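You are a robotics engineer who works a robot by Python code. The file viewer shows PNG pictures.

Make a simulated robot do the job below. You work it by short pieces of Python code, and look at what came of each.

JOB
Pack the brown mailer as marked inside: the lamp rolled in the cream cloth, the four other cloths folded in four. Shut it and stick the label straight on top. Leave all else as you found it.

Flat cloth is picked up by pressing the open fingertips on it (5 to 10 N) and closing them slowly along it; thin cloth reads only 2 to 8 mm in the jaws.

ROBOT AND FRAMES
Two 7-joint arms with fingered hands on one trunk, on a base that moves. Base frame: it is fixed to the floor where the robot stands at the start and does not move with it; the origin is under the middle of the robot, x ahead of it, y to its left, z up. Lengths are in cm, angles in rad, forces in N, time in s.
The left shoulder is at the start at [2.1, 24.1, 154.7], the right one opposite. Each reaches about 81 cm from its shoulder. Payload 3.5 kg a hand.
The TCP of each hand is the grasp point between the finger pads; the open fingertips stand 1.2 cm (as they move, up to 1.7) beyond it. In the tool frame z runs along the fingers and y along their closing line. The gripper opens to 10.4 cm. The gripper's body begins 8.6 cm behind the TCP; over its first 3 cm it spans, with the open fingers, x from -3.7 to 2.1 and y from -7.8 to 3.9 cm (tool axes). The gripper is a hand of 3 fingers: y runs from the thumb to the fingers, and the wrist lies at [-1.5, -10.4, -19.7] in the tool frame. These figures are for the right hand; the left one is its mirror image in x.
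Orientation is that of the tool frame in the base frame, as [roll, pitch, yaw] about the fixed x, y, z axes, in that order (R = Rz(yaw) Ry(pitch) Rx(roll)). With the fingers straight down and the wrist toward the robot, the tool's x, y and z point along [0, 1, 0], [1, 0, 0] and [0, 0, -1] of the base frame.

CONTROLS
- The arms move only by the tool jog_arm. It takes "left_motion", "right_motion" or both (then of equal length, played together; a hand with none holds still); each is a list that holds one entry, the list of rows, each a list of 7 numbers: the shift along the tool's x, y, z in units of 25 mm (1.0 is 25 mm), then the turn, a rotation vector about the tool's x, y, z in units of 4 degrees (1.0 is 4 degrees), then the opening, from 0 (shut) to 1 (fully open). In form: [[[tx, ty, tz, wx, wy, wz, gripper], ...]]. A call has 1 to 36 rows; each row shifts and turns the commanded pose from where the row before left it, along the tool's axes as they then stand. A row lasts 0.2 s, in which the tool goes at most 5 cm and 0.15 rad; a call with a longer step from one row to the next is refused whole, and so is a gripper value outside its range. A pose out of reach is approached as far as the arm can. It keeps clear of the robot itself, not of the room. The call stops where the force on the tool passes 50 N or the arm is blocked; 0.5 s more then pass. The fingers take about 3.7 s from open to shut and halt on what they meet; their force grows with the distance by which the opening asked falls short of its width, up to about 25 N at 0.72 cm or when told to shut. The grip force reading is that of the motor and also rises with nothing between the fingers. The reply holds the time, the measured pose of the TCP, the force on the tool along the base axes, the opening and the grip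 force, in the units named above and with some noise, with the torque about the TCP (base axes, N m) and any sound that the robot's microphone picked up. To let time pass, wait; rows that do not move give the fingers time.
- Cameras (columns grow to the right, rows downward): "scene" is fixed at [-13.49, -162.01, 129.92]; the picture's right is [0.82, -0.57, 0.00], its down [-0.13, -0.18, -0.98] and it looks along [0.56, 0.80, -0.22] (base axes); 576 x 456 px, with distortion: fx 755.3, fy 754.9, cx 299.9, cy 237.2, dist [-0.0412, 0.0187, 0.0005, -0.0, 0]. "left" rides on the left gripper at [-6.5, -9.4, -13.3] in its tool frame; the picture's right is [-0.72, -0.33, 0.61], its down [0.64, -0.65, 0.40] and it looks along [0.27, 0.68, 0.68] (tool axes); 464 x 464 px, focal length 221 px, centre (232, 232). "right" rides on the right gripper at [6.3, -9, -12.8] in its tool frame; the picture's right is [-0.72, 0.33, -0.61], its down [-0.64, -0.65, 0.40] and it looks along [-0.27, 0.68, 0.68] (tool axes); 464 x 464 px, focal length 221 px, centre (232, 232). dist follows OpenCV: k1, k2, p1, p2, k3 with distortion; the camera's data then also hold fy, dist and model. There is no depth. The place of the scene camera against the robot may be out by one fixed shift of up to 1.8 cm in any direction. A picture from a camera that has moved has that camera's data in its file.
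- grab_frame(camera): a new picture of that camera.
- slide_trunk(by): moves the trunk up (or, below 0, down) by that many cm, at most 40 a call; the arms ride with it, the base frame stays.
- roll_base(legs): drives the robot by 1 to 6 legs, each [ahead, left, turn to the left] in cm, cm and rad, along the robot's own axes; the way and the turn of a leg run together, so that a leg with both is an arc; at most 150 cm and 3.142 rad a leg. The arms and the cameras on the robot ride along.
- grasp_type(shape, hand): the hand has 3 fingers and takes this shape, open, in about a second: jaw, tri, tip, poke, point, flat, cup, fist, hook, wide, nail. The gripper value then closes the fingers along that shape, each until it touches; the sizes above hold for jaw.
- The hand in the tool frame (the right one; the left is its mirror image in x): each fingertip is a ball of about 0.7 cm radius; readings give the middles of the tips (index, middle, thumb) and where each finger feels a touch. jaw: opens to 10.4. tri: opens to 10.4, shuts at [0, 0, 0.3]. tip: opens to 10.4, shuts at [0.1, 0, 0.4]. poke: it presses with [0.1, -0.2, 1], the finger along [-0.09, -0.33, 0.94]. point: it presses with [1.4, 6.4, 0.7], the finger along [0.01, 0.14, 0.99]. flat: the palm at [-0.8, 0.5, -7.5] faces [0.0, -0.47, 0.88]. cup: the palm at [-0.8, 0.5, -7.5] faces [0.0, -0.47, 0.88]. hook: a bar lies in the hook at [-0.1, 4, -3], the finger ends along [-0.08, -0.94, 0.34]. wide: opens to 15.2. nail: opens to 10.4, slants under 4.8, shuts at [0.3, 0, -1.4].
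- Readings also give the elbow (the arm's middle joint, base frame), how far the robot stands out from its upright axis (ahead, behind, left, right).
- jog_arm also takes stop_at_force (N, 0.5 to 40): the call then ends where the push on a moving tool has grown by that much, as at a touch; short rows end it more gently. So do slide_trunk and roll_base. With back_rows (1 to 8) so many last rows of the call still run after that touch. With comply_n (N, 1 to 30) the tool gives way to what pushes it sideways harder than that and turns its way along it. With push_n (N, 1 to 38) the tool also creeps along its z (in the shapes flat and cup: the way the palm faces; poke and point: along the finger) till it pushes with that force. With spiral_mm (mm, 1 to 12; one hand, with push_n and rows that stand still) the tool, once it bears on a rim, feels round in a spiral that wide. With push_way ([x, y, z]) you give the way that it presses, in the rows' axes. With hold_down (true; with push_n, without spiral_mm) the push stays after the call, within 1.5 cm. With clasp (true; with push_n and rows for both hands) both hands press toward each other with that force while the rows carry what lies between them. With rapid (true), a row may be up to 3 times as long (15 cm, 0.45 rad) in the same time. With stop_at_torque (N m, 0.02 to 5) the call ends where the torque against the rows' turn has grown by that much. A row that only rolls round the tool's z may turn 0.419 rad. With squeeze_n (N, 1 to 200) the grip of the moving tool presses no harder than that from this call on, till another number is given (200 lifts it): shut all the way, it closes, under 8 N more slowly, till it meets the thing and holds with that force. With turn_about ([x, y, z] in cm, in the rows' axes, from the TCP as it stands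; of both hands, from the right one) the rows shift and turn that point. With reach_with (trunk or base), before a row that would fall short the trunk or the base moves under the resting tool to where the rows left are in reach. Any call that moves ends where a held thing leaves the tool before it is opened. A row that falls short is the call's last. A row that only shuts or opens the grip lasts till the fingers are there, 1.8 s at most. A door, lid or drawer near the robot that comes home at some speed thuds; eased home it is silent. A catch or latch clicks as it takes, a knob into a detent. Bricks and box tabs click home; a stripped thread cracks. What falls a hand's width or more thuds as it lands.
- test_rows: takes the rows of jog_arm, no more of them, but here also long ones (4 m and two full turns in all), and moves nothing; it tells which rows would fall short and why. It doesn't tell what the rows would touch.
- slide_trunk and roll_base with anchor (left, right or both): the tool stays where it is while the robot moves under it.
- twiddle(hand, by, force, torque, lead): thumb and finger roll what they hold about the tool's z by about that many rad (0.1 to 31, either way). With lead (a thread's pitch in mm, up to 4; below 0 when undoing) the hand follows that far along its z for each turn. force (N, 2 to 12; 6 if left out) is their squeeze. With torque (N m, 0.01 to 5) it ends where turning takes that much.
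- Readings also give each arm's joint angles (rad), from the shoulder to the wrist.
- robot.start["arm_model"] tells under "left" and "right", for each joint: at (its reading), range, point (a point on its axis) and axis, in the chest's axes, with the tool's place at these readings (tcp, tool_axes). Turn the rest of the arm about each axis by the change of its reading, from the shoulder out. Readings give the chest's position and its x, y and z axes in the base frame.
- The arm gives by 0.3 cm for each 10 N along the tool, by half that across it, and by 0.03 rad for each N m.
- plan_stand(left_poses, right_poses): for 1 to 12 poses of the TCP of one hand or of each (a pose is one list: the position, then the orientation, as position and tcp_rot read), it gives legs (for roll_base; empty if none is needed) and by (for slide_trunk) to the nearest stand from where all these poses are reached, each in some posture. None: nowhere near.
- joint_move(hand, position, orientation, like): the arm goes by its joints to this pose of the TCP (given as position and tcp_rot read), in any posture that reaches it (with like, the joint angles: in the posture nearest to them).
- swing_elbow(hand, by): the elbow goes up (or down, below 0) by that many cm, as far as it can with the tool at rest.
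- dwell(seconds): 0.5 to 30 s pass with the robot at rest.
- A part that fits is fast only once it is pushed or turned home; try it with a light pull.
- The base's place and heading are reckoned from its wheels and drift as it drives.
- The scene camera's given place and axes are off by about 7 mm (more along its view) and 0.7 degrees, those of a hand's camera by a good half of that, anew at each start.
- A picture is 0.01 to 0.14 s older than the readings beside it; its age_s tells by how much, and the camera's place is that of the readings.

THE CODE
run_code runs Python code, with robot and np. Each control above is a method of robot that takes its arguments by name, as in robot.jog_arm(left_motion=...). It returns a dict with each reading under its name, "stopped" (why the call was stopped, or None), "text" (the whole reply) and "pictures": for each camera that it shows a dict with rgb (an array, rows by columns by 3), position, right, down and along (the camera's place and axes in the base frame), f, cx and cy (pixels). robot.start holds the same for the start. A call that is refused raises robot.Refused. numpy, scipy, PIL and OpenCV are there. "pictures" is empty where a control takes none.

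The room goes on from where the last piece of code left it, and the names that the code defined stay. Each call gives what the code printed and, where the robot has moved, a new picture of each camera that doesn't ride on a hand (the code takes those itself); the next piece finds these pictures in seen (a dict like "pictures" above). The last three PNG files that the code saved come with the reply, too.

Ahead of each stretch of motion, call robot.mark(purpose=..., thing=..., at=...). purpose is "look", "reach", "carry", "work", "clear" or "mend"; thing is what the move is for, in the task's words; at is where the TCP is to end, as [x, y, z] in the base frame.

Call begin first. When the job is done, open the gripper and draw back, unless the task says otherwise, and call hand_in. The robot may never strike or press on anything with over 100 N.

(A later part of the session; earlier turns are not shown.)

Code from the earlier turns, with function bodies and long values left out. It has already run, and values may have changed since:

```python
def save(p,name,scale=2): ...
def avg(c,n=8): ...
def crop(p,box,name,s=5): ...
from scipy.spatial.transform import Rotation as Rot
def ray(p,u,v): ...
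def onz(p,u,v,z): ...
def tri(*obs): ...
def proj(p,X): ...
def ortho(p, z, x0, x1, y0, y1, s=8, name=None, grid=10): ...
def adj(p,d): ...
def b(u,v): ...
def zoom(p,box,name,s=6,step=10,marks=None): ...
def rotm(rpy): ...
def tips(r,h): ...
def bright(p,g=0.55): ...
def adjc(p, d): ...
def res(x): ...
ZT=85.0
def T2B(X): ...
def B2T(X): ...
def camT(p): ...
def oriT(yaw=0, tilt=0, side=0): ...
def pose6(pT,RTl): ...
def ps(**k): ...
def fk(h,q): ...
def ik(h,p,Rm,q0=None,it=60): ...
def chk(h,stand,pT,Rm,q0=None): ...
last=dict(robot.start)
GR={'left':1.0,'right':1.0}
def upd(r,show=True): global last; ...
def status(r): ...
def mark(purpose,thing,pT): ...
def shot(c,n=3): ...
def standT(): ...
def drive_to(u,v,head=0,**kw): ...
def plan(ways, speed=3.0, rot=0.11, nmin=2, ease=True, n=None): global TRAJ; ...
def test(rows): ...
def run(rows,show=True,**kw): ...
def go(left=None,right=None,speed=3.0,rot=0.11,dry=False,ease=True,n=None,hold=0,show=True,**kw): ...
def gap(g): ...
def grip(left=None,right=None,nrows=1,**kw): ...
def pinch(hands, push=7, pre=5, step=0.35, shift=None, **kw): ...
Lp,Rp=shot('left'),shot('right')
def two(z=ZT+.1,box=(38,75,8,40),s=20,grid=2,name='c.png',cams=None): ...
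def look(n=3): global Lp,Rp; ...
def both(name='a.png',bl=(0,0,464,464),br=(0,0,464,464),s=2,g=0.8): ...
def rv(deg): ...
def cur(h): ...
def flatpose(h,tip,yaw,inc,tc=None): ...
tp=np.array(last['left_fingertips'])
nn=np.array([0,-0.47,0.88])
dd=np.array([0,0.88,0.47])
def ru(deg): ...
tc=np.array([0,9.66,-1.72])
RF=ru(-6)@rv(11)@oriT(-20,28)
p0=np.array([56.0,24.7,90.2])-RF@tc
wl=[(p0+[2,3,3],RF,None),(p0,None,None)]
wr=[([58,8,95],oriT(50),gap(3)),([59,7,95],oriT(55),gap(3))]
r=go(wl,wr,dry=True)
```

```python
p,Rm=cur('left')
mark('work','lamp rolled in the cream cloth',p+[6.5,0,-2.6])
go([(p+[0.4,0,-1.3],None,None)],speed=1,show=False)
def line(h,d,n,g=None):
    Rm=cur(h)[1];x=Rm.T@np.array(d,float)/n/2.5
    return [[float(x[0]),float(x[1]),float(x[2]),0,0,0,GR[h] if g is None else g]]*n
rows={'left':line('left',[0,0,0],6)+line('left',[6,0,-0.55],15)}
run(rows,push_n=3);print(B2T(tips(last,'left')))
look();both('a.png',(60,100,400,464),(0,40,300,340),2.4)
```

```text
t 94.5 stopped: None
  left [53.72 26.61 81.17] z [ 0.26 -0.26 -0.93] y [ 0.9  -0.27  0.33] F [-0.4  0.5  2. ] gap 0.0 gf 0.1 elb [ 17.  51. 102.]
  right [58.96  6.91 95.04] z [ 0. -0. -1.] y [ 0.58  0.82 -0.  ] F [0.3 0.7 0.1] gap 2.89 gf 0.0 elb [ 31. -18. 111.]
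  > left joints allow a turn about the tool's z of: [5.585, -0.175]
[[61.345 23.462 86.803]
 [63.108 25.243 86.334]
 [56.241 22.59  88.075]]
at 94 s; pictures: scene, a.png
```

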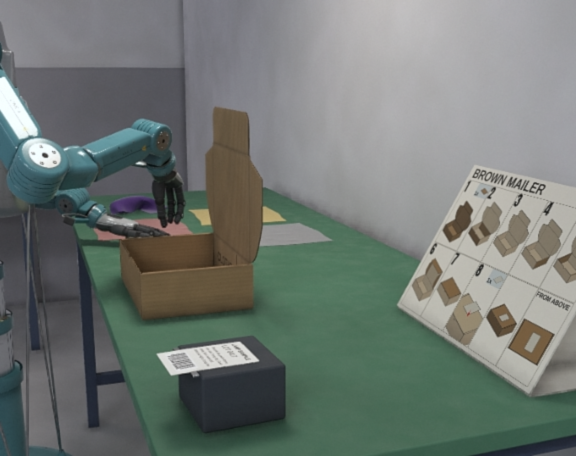

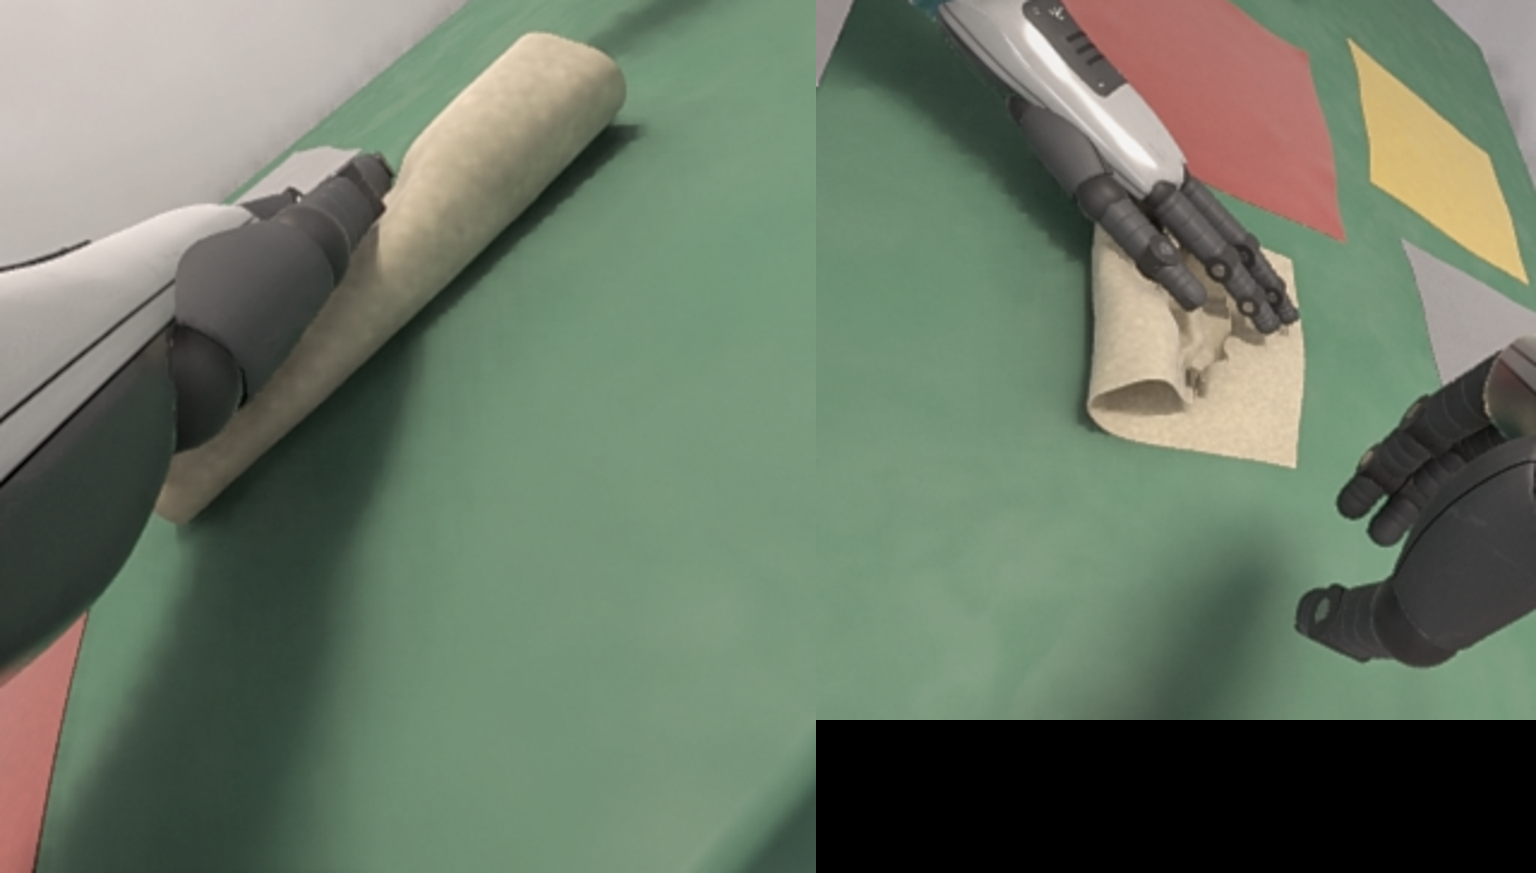

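```python
p,Rm=cur('left')
mark('mend','lamp rolled in the cream cloth',p+[-6,0,1.3])
go([(p+[-1.5,0,1.2],None,None),(p+[-5.3,0,2.0],None,None),(p+[-6,0,1.3],None,None)],speed=1.6,show=False)
mark('work','lamp rolled in the cream cloth',p+[0,0,0.5])
run({'left':line('left',[0,0,0],6)},push_n=4);print(B2T(tips(last,'left')))
look();both('a.png',(60,100,400,464),(0,40,300,340),2.4)
```

```text
t 97.8 stopped: None
  left [47.59 26.63 81.88] z [ 0.26 -0.26 -0.93] y [ 0.9  -0.27  0.33] F [0.1 0.1 1. ] gap 9.59 gf 0.1 elb [ 11.  51. 104.]
  right [58.96  6.91 95.04] z [ 0. -0. -1.] y [ 0.58  0.82 -0.  ] F [0.4 0.4 0.4] gap 2.89 gf 0.0 elb [ 31. -18. 111.]
  > left_mean force: [-0.1, 0.33, 1.2]
  > right_mean force: [0.35, 0.51, 0.25]
  > left joints allow a turn about the tool's z of: [5.411, -0.175]
[[55.159 23.591 87.488]
 [56.981 25.268 87.044]
 [50.089 22.635 88.783]]
at 98 s; pictures: scene, a.png
```

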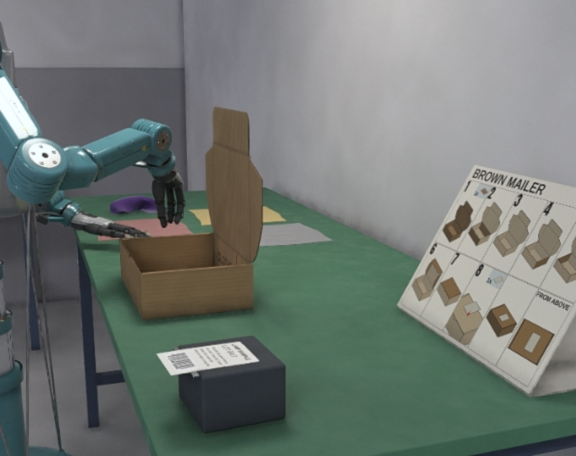

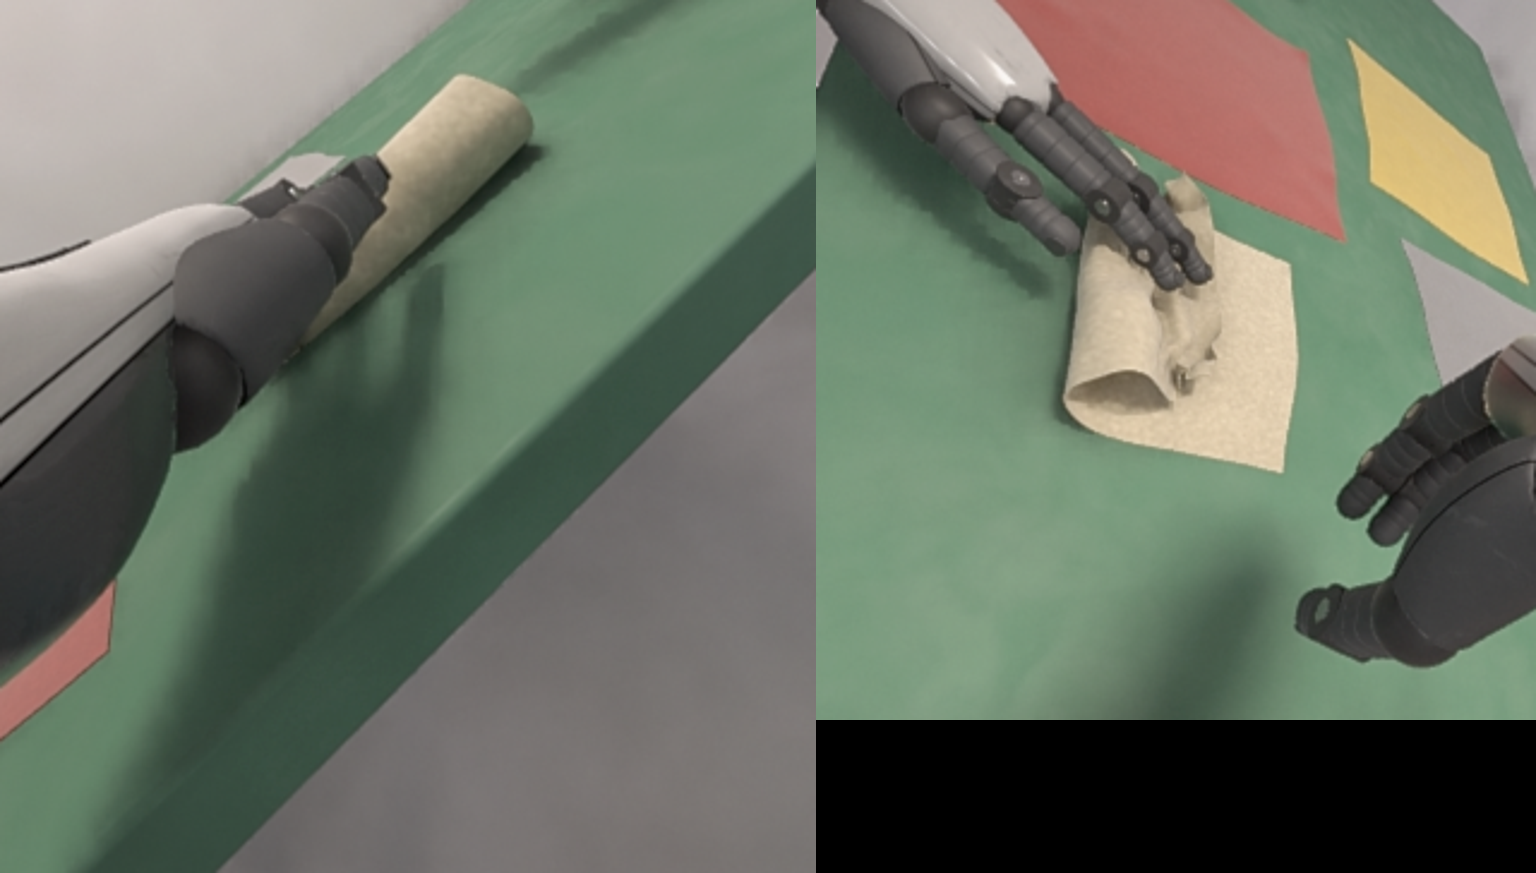

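```python
zoom(bright(Rp,.8),(60,80,230,250),'b.png',5,0);Rp_old=Rp
run({'left':line('left',[0,0,0],4)+line('left',[4,0,-0.35],10)},push_n=4);print(B2T(tips(last,'left')),last['left_fingertips'])
look();both('a.png',(60,100,400,464),(0,40,300,340),2.4);zoom(bright(Rp,.8),(60,80,230,250),'c.png',5,0)
```

```text
t 101.1 stopped: None
  left [51.49 26.46 81.  ] z [ 0.27 -0.26 -0.93] y [ 0.9  -0.27  0.34] F [-1.5 -0.3  4.3] gap 0.0 gf 0.0 elb [ 15.  51. 103.]
  right [58.94  6.92 95.05] z [ 0. -0. -1.] y [ 0.58  0.82 -0.  ] F [0.5 0.7 0.4] gap 2.89 gf 0.0 elb [ 31. -18. 111.]
  > left_touch: [-, -, [-4.1, 5.4, -4.05]]
  > left joints allow a turn about the tool's z of: [5.411, -0.175]
[[59.112 23.448 86.7  ]
 [60.837 25.121 86.479]
 [53.97  22.279 88.196]] [[-1.12, 9.54, -2.21], [1.05, 10.57, -1.98], [-4.19, 5.73, -4.68]]
at 103 s; pictures: scene, b.png, a.png, c.png
```

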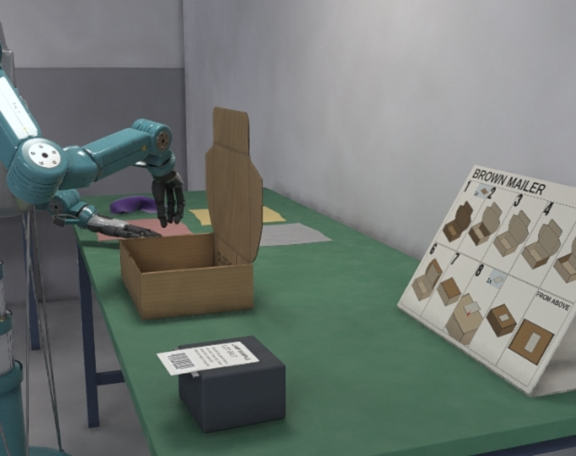

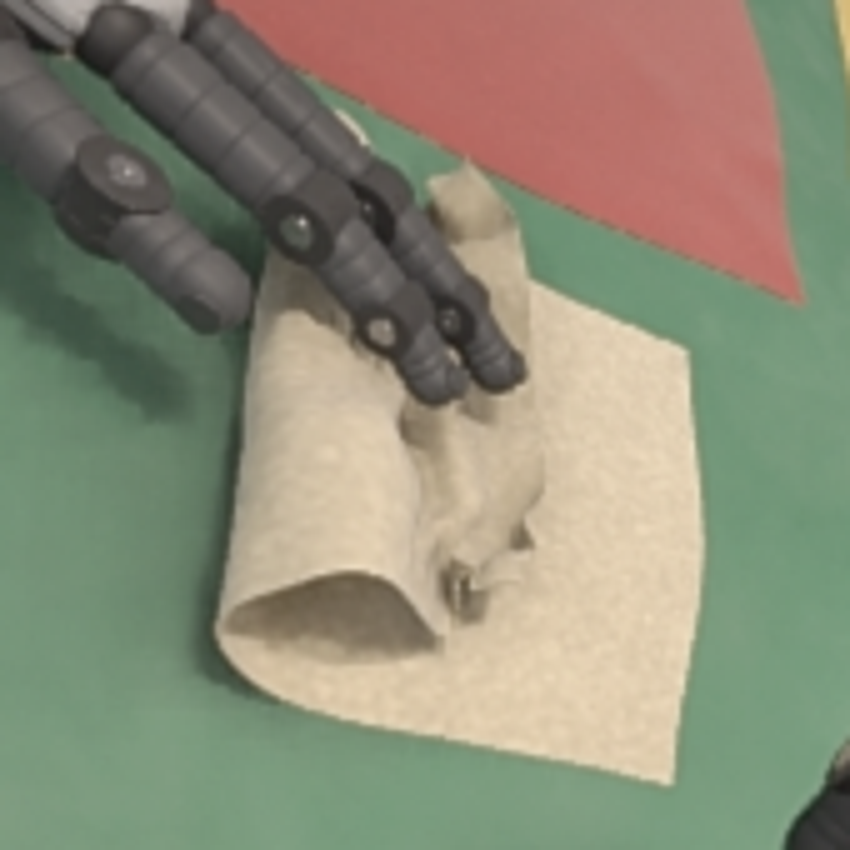

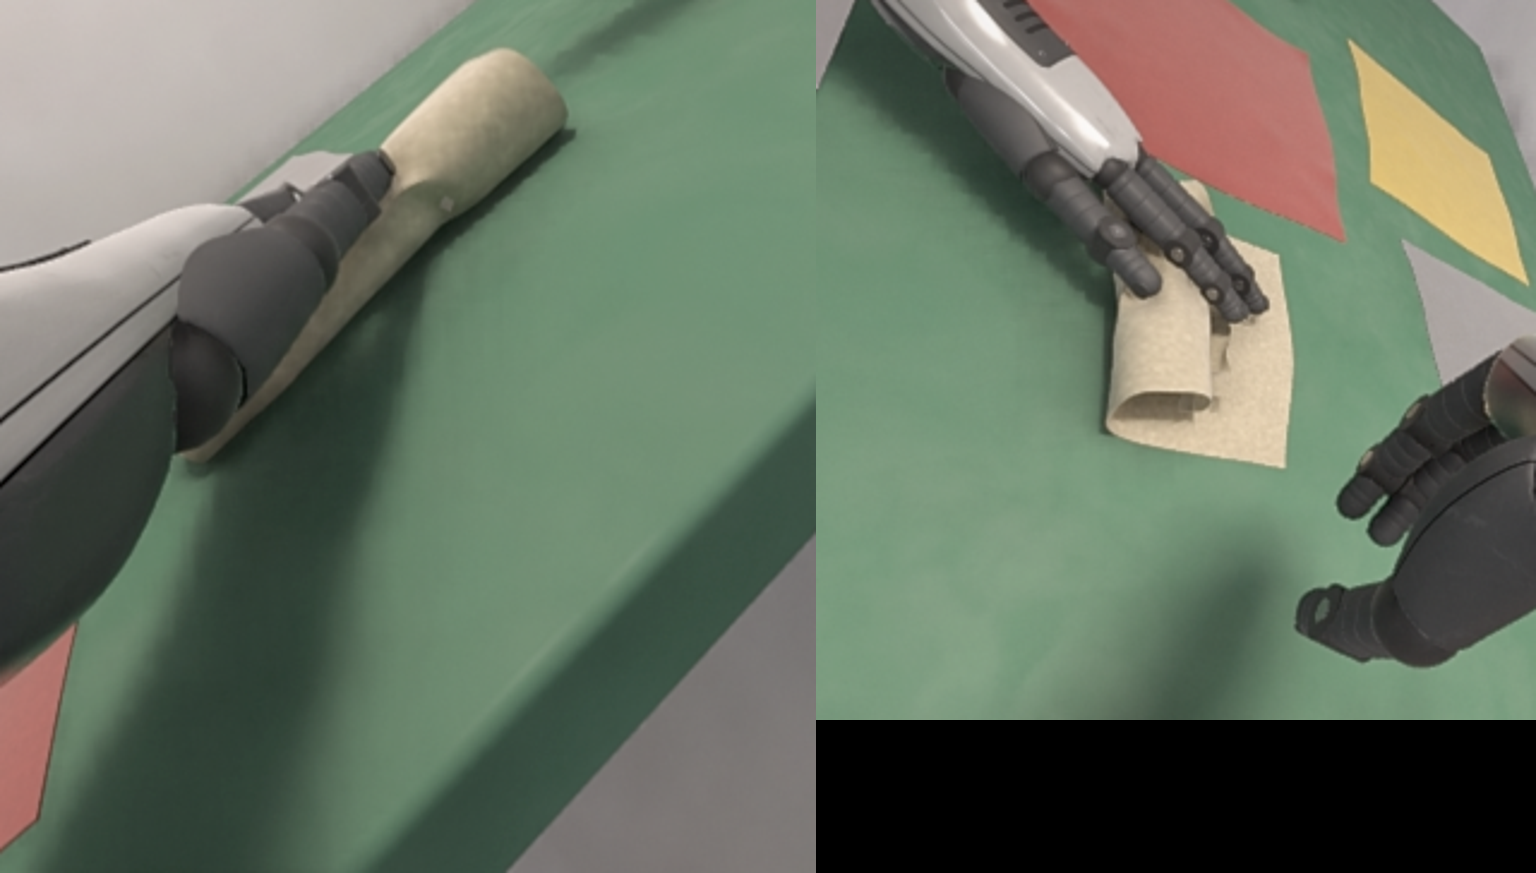

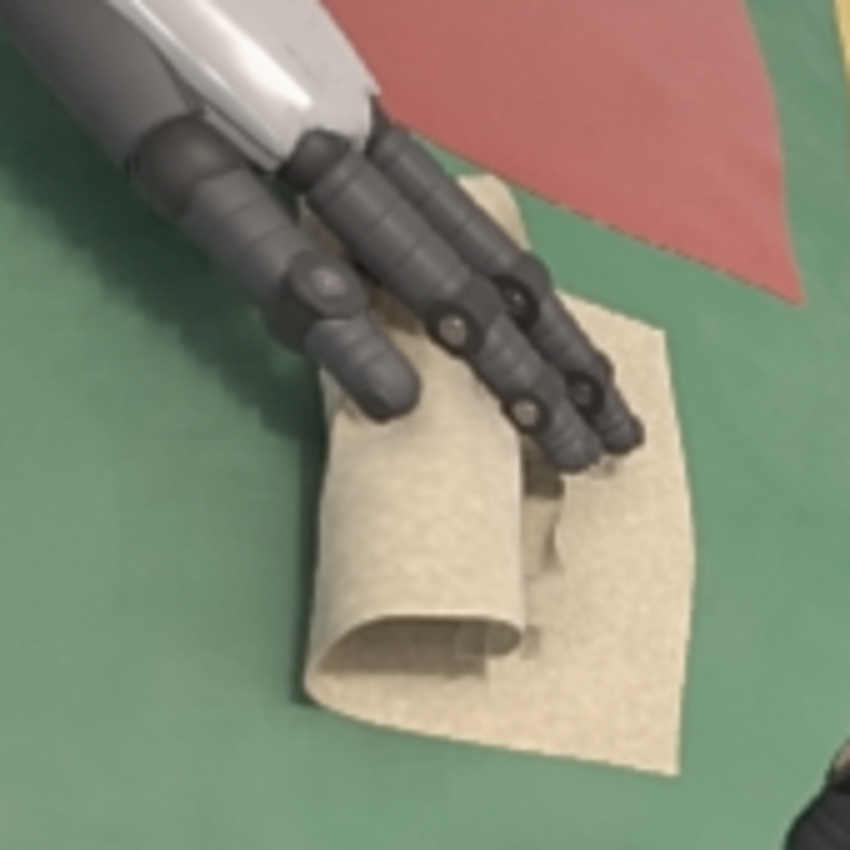

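```python
def rollstroke(w0,s,inc0,inc1,n,push):
    p,Rm=B2T(last['left_position']),cur('left')[1]
    h0=Rm.T@(np.array(w0)-p);dh=Rm.T@(rv(inc0)@np.array([1,0,0]));rows=[];pp,RR=p,Rm
    for i in range(1,n+1):
        f=i/n;Ri=rv((inc1-inc0)*f)@Rm;pi=np.array(w0)+[s*f,0,0]-Ri@(h0-s*f*dh)
        rows.append([float(x) for x in list(RR.T@(pi-pp)/2.5)+list(np.degrees(Rot.from_matrix(RR.T@Ri).as_rotvec())/4)+[1.0]]);pp,RR=pi,Ri
    mark('work','lamp rolled in the cream cloth',pp)
    return run({'left':rows},push_n=push)
rollstroke([55,23,87.5],4,11,6,18,3.5);print(B2T(tips(last,'left')))
look();both('a.png',(60,100,400,464),(0,40,300,340),2.4);zoom(bright(Rp,.8),(90,80,260,250),'c.png',5,0)
```

```text
t 107.1 stopped: None
  left [60.05 26.48 80.19] z [ 0.35 -0.26 -0.9 ] y [ 0.87 -0.27  0.41] F [-2.1  0.6  6. ] gap 9.59 gf 0.1 elb [ 22.  49. 102.]
  right [58.93  6.91 95.05] z [ 0. -0. -1.] y [ 0.58  0.82 -0.  ] F [0.5 0.7 0.5] gap 2.89 gf 0.1 elb [ 31. -18. 111.]
  > left joints allow a turn about the tool's z of: [5.411, 0.0]
[[67.184 23.51  86.831]
 [68.926 25.143 86.498]
 [61.821 22.419 87.612]]
at 107 s; pictures: scene, a.png, c.png
```

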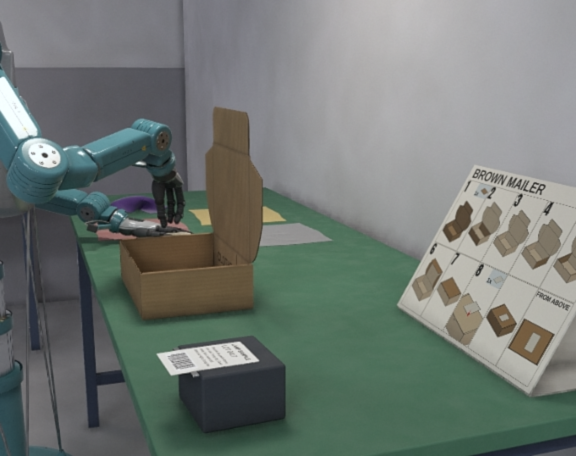

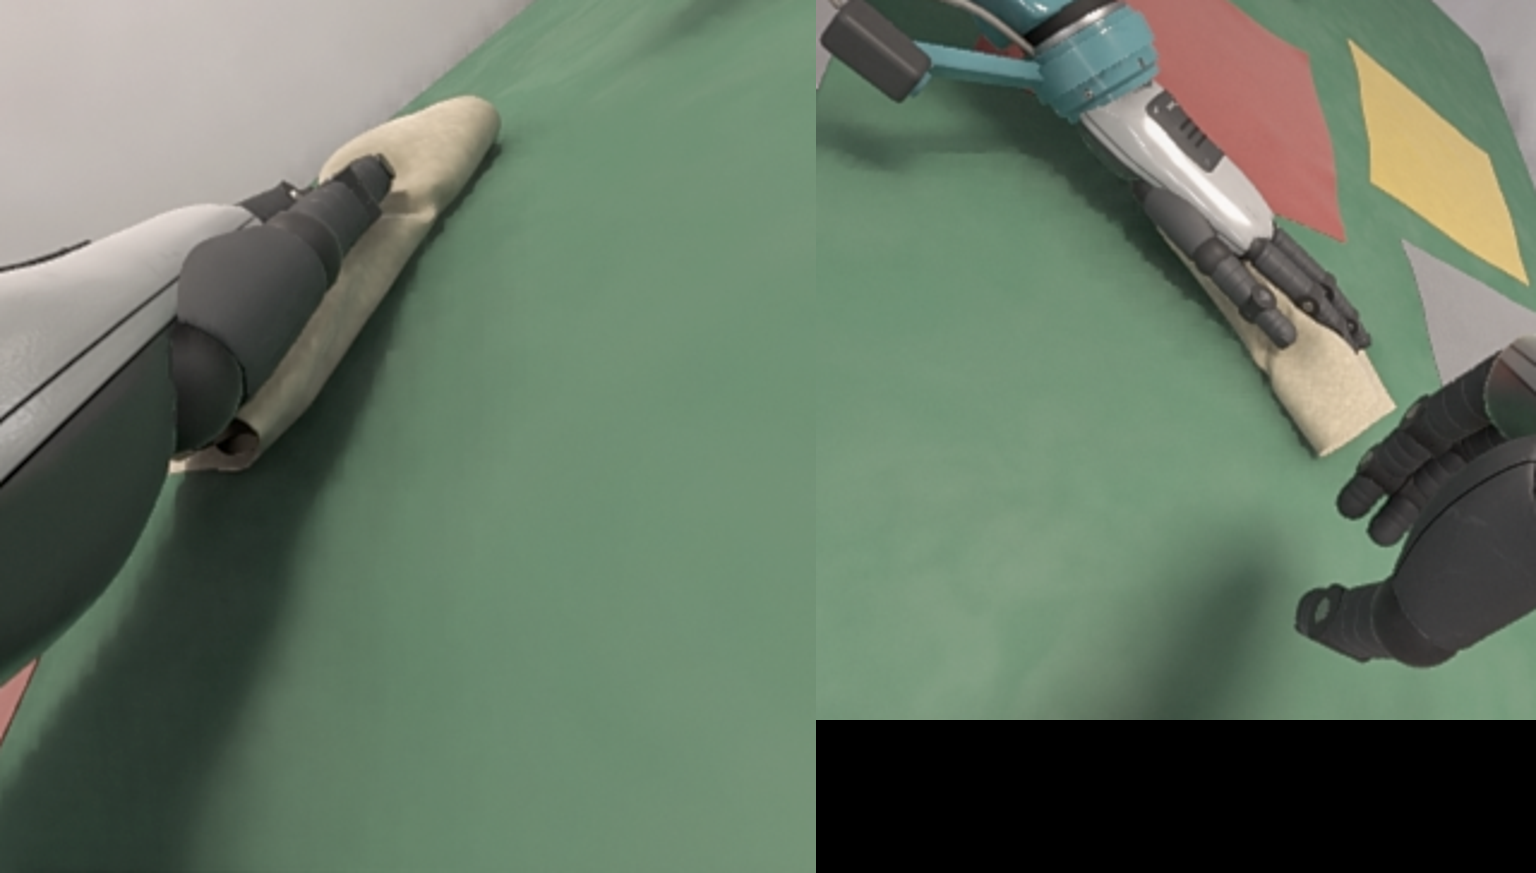

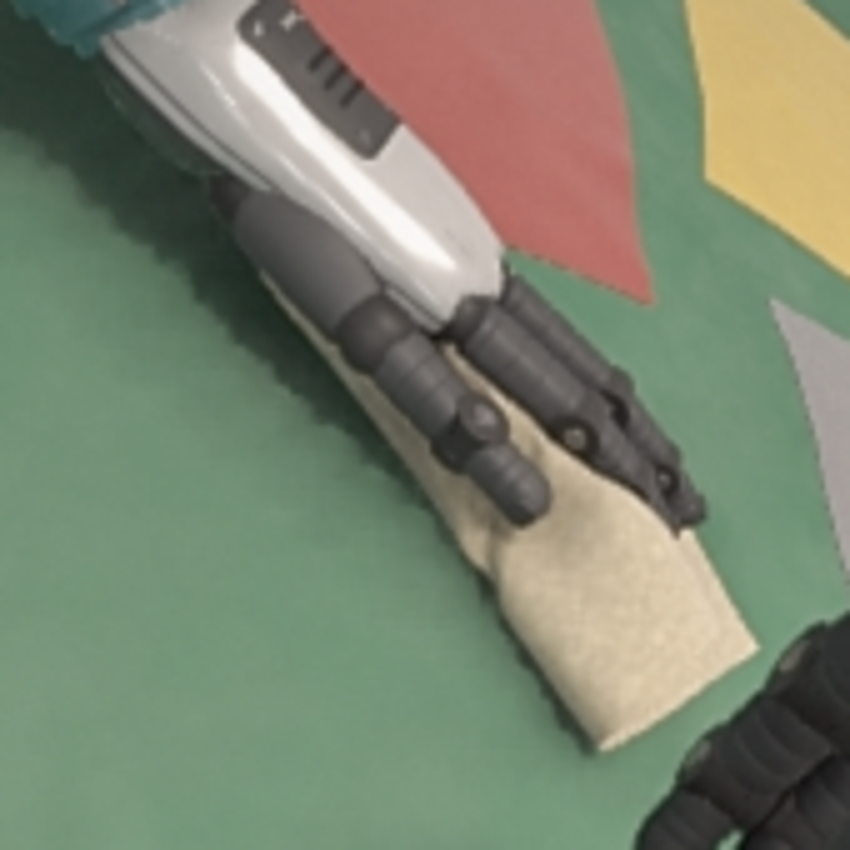

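```python
p,Rm=cur('left')
mark('clear','lamp rolled in the cream cloth',p+[-3,9,12])
go([(p+[0,0,3],None,None),(p+[-3,9,12],rv(14)@Rm,None)],speed=2.5)
look();both('a.png',(60,100,464,464),(60,60,360,340),2.2);two(box=(45,78,8,42))
```

```text
t 109.3 stopped: None
  left [57.04 35.52 92.42] z [ 0.12 -0.26 -0.96] y [ 0.95 -0.26  0.19] F [-1.   0.  -0.3] gap 0.0 gf 0.0 elb [ 22.  60. 105.]
  right [58.95  6.92 95.04] z [ 0. -0. -1.] y [ 0.58  0.82 -0.  ] F [0.6 0.1 0.1] gap 2.89 gf 0.0 elb [ 31. -18. 111.]
  > left joints allow a turn about the tool's z of: [4.014, -0.873]
at 109 s; pictures: scene, a.png, c.png
```

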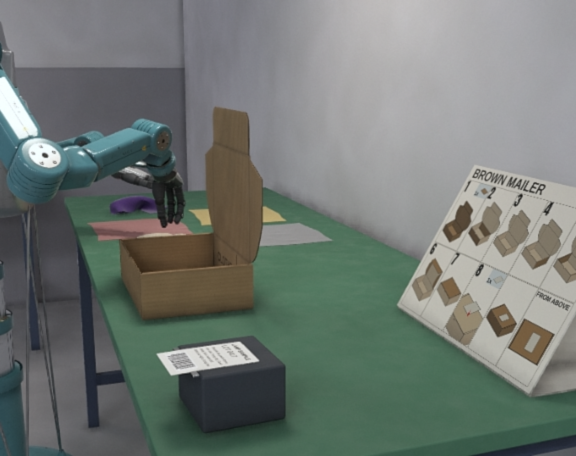

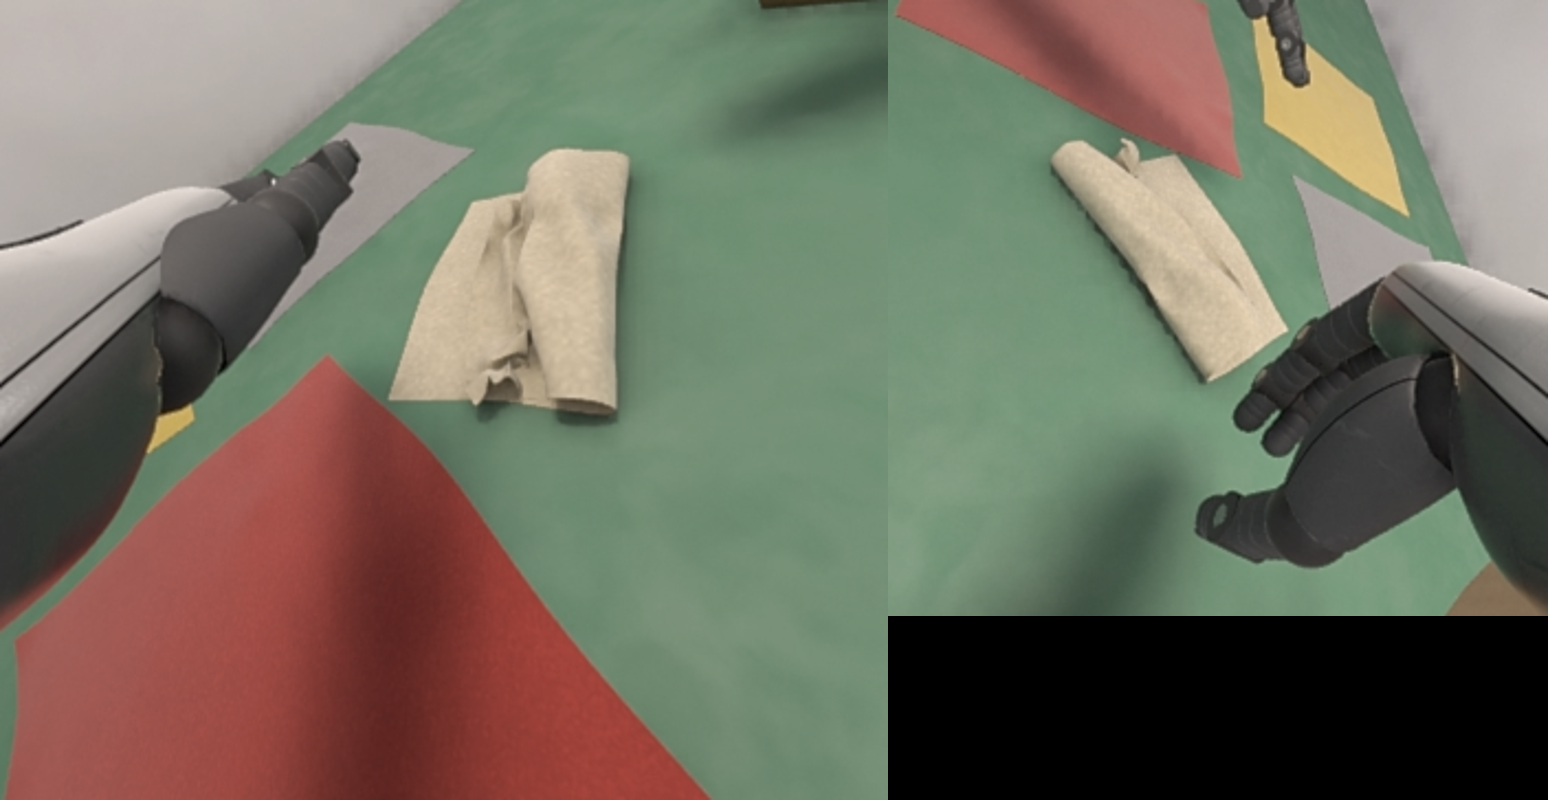

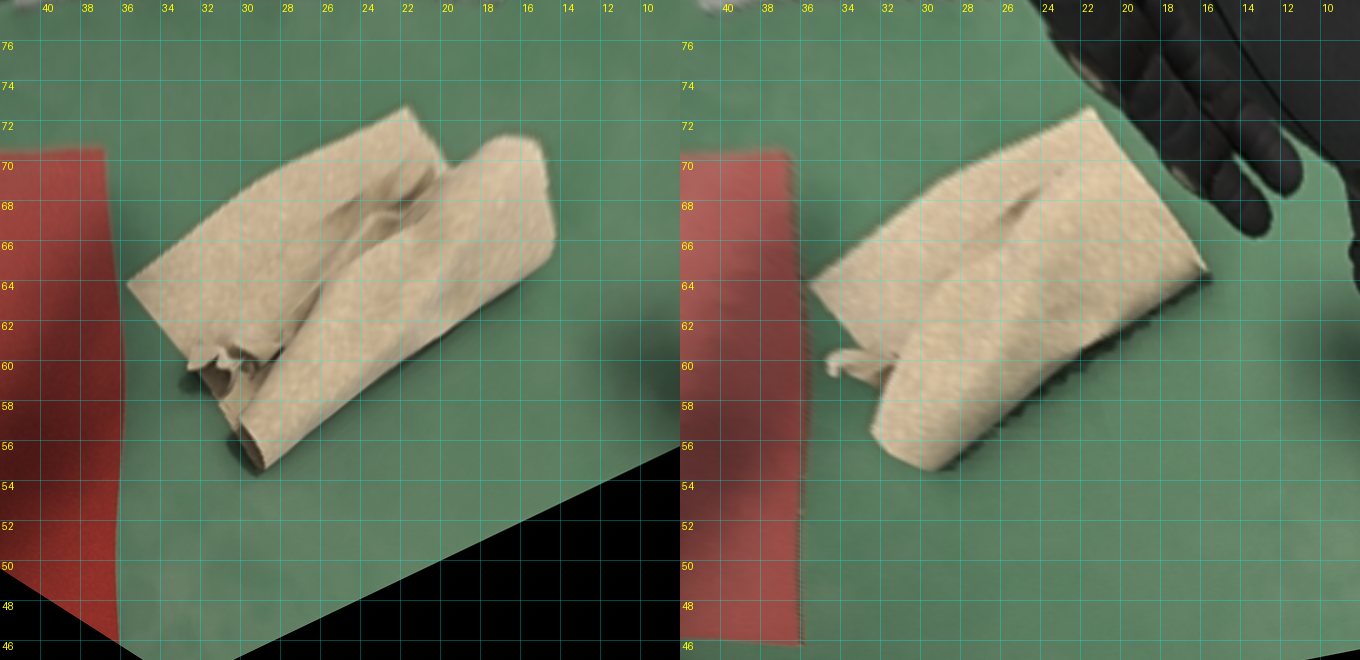

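```python
def rz(d): return Rot.from_euler('z',d,degrees=True).as_matrix()
def hd(d): return np.array([np.cos(np.radians(d)),np.sin(np.radians(d)),0])
tcR=np.array([0.1,10.1,-2.2]);rim=np.array([63.6,18.6,0])
RFr=rz(36)@rv(8)@oriT(0,28)
pS=rim+2.2*hd(36)+[0,0,89.6]-RFr@tcR
pE=rim+2.2*hd(36)+19*hd(41)+[0,0,87.9]-rz(10)@RFr@tcR
print(pS,pE)
go([([61,44,100],oriT(-55),None)]*3,[(pS+[-1,-1,5],RFr,None),(pS,None,None),(pE,rz(10)@RFr,None)],dry=True)
zoom(bright(Lp,.9),(225,150,355,305),'a.png',6,10,proj(Lp,[[63.6,18.6,88.8],[63.6,18.6,86.9],[57.2,27.8,87.6]]))
zoom(bright(Rp,.9),(125,115,255,245),'b.png',6,10,proj(Rp,[[63.6,18.6,88.8],[63.6,18.6,86.9],[57.2,27.8,87.6]]))
```

```text
[58.369 14.676 84.078] [73.721 26.003 82.378]
TEST 19 rows: every row is in reach
left fingertips at the last pose, as now bent (base frame): [[72.6, 16.7, 102.3], [75.1, 16.5, 101.9], [68.6, 19.4, 104.6]]
right fingertips at the last pose, as now bent (base frame): [[79.6, 7.2, 82.8], [80.4, 5.8, 82.8], [76.2, 4.5, 81.4]]
at 109 s; pictures: scene, a.png, b.png
```

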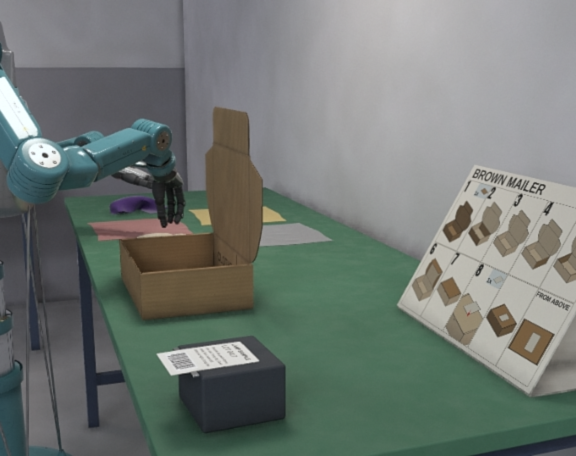

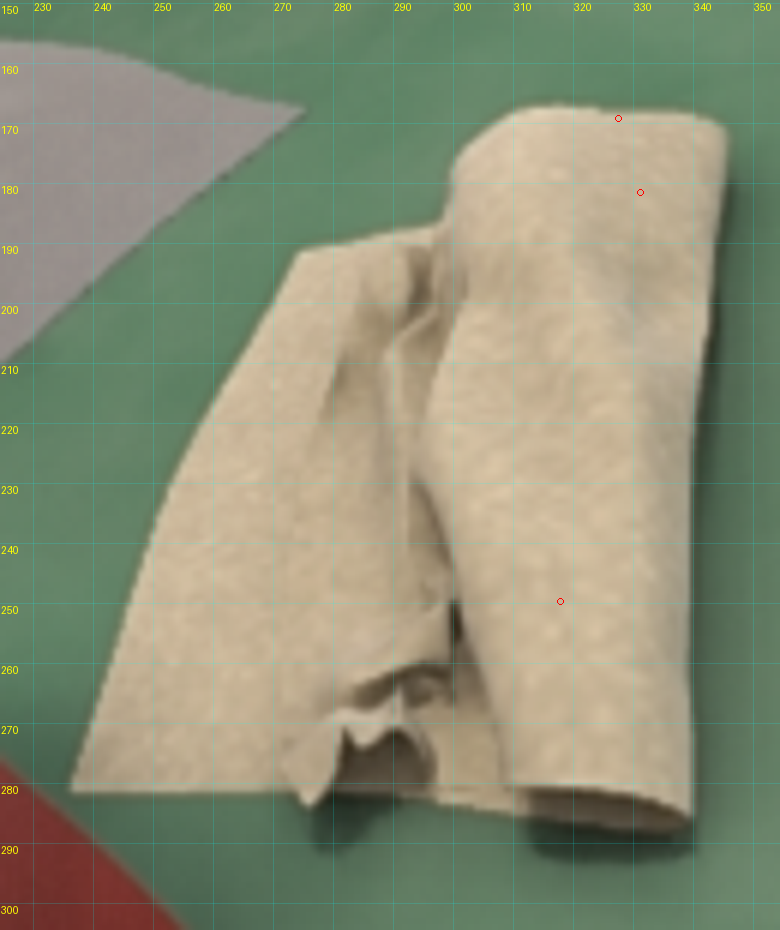

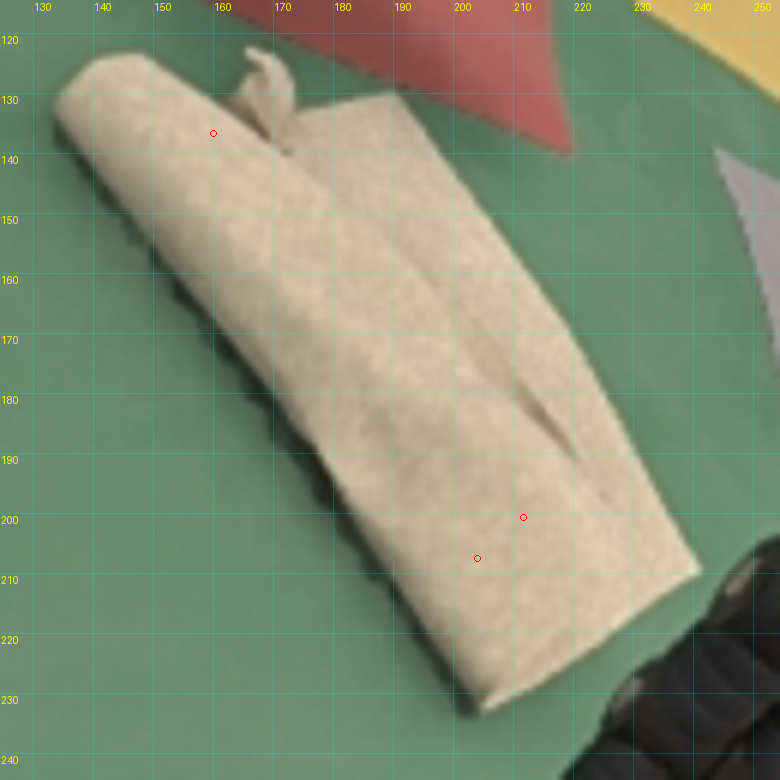

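```python
mark('reach','lamp rolled in the cream cloth',pS)
upd(robot.grasp_type(shape='flat',hand='right'),False);GR['right']=1.0
go([([59,41,97],oriT(-40,5),None),([61,44,100],oriT(-55),None)],[(pS+[-0.5,-1,4.5],RFr,None),(pS,None,None)],speed=2.2,show=False)
run({'right':line('right',[0,0,0],7)},push_n=3.5);print(B2T(tips(last,'right')),last['right_fingertips'])
look();both('a.png',(100,60,464,400),(0,100,340,464),2.2)
```

```text
t 114.4 stopped: None
  left [ 61.04  43.97 100.02] z [-0. -0. -1.] y [ 0.57 -0.82  0.  ] F [-0.8  0.1 -0.3] gap 0.0 gf 0.1 elb [ 33.  68. 114.]
  right [58.17 14.6  83.13] z [ 0.27  0.2  -0.94] y [0.76 0.56 0.34] F [ 0.3  0.3 -0.3] gap 9.59 gf 0.1 elb [ 22. -11. 104.]
  > left_mean force: [-0.41, -0.08, -0.05]
  > right_mean force: [0.4, 0.0, 0.29]
  > right joints allow a turn about the tool's z of: [0.349, -0.524]
[[64.088 20.339 88.507]
 [66.341 19.241 88.666]
 [58.921 20.02  89.513]] [[1.13, 9.51, -2.27], [-1.09, 10.66, -2.03], [3.94, 5.76, -4.69]]
at 115 s; pictures: scene, a.png
```

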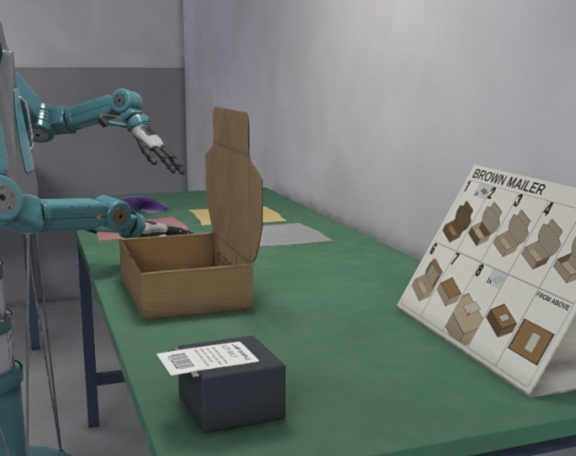

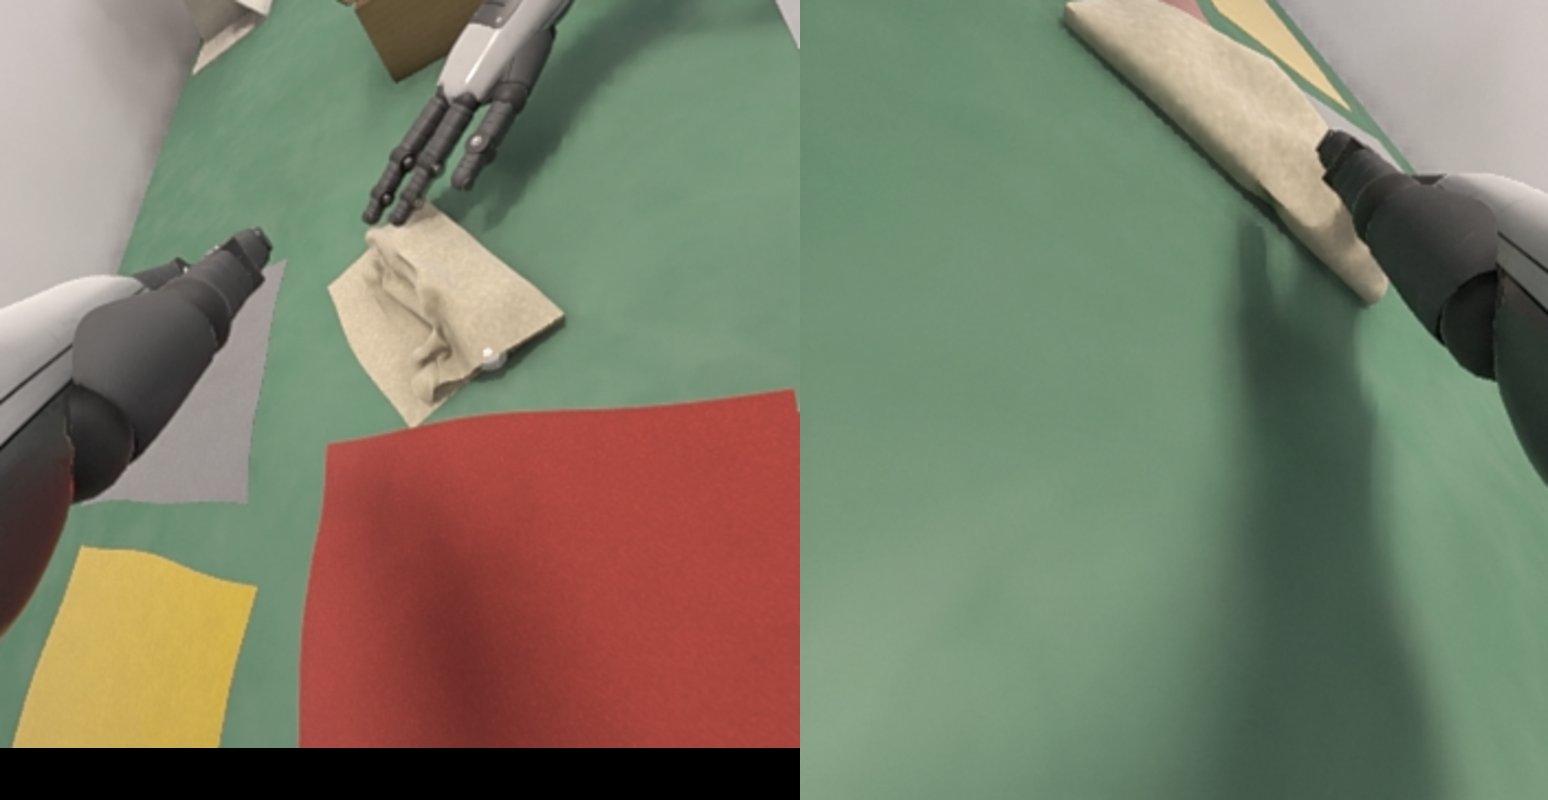

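```python
look(6);zoom(bright(Lp,.9),(235,120,370,270),'a.png',7,10);zoom(bright(Rp,.9),(110,85,280,250),'b.png',6,10);ortho(Lp,ZT+1,48,78,10,40,30,'c.png',2)
```

```text
at 115 s; pictures: a.png, b.png, c.png
```

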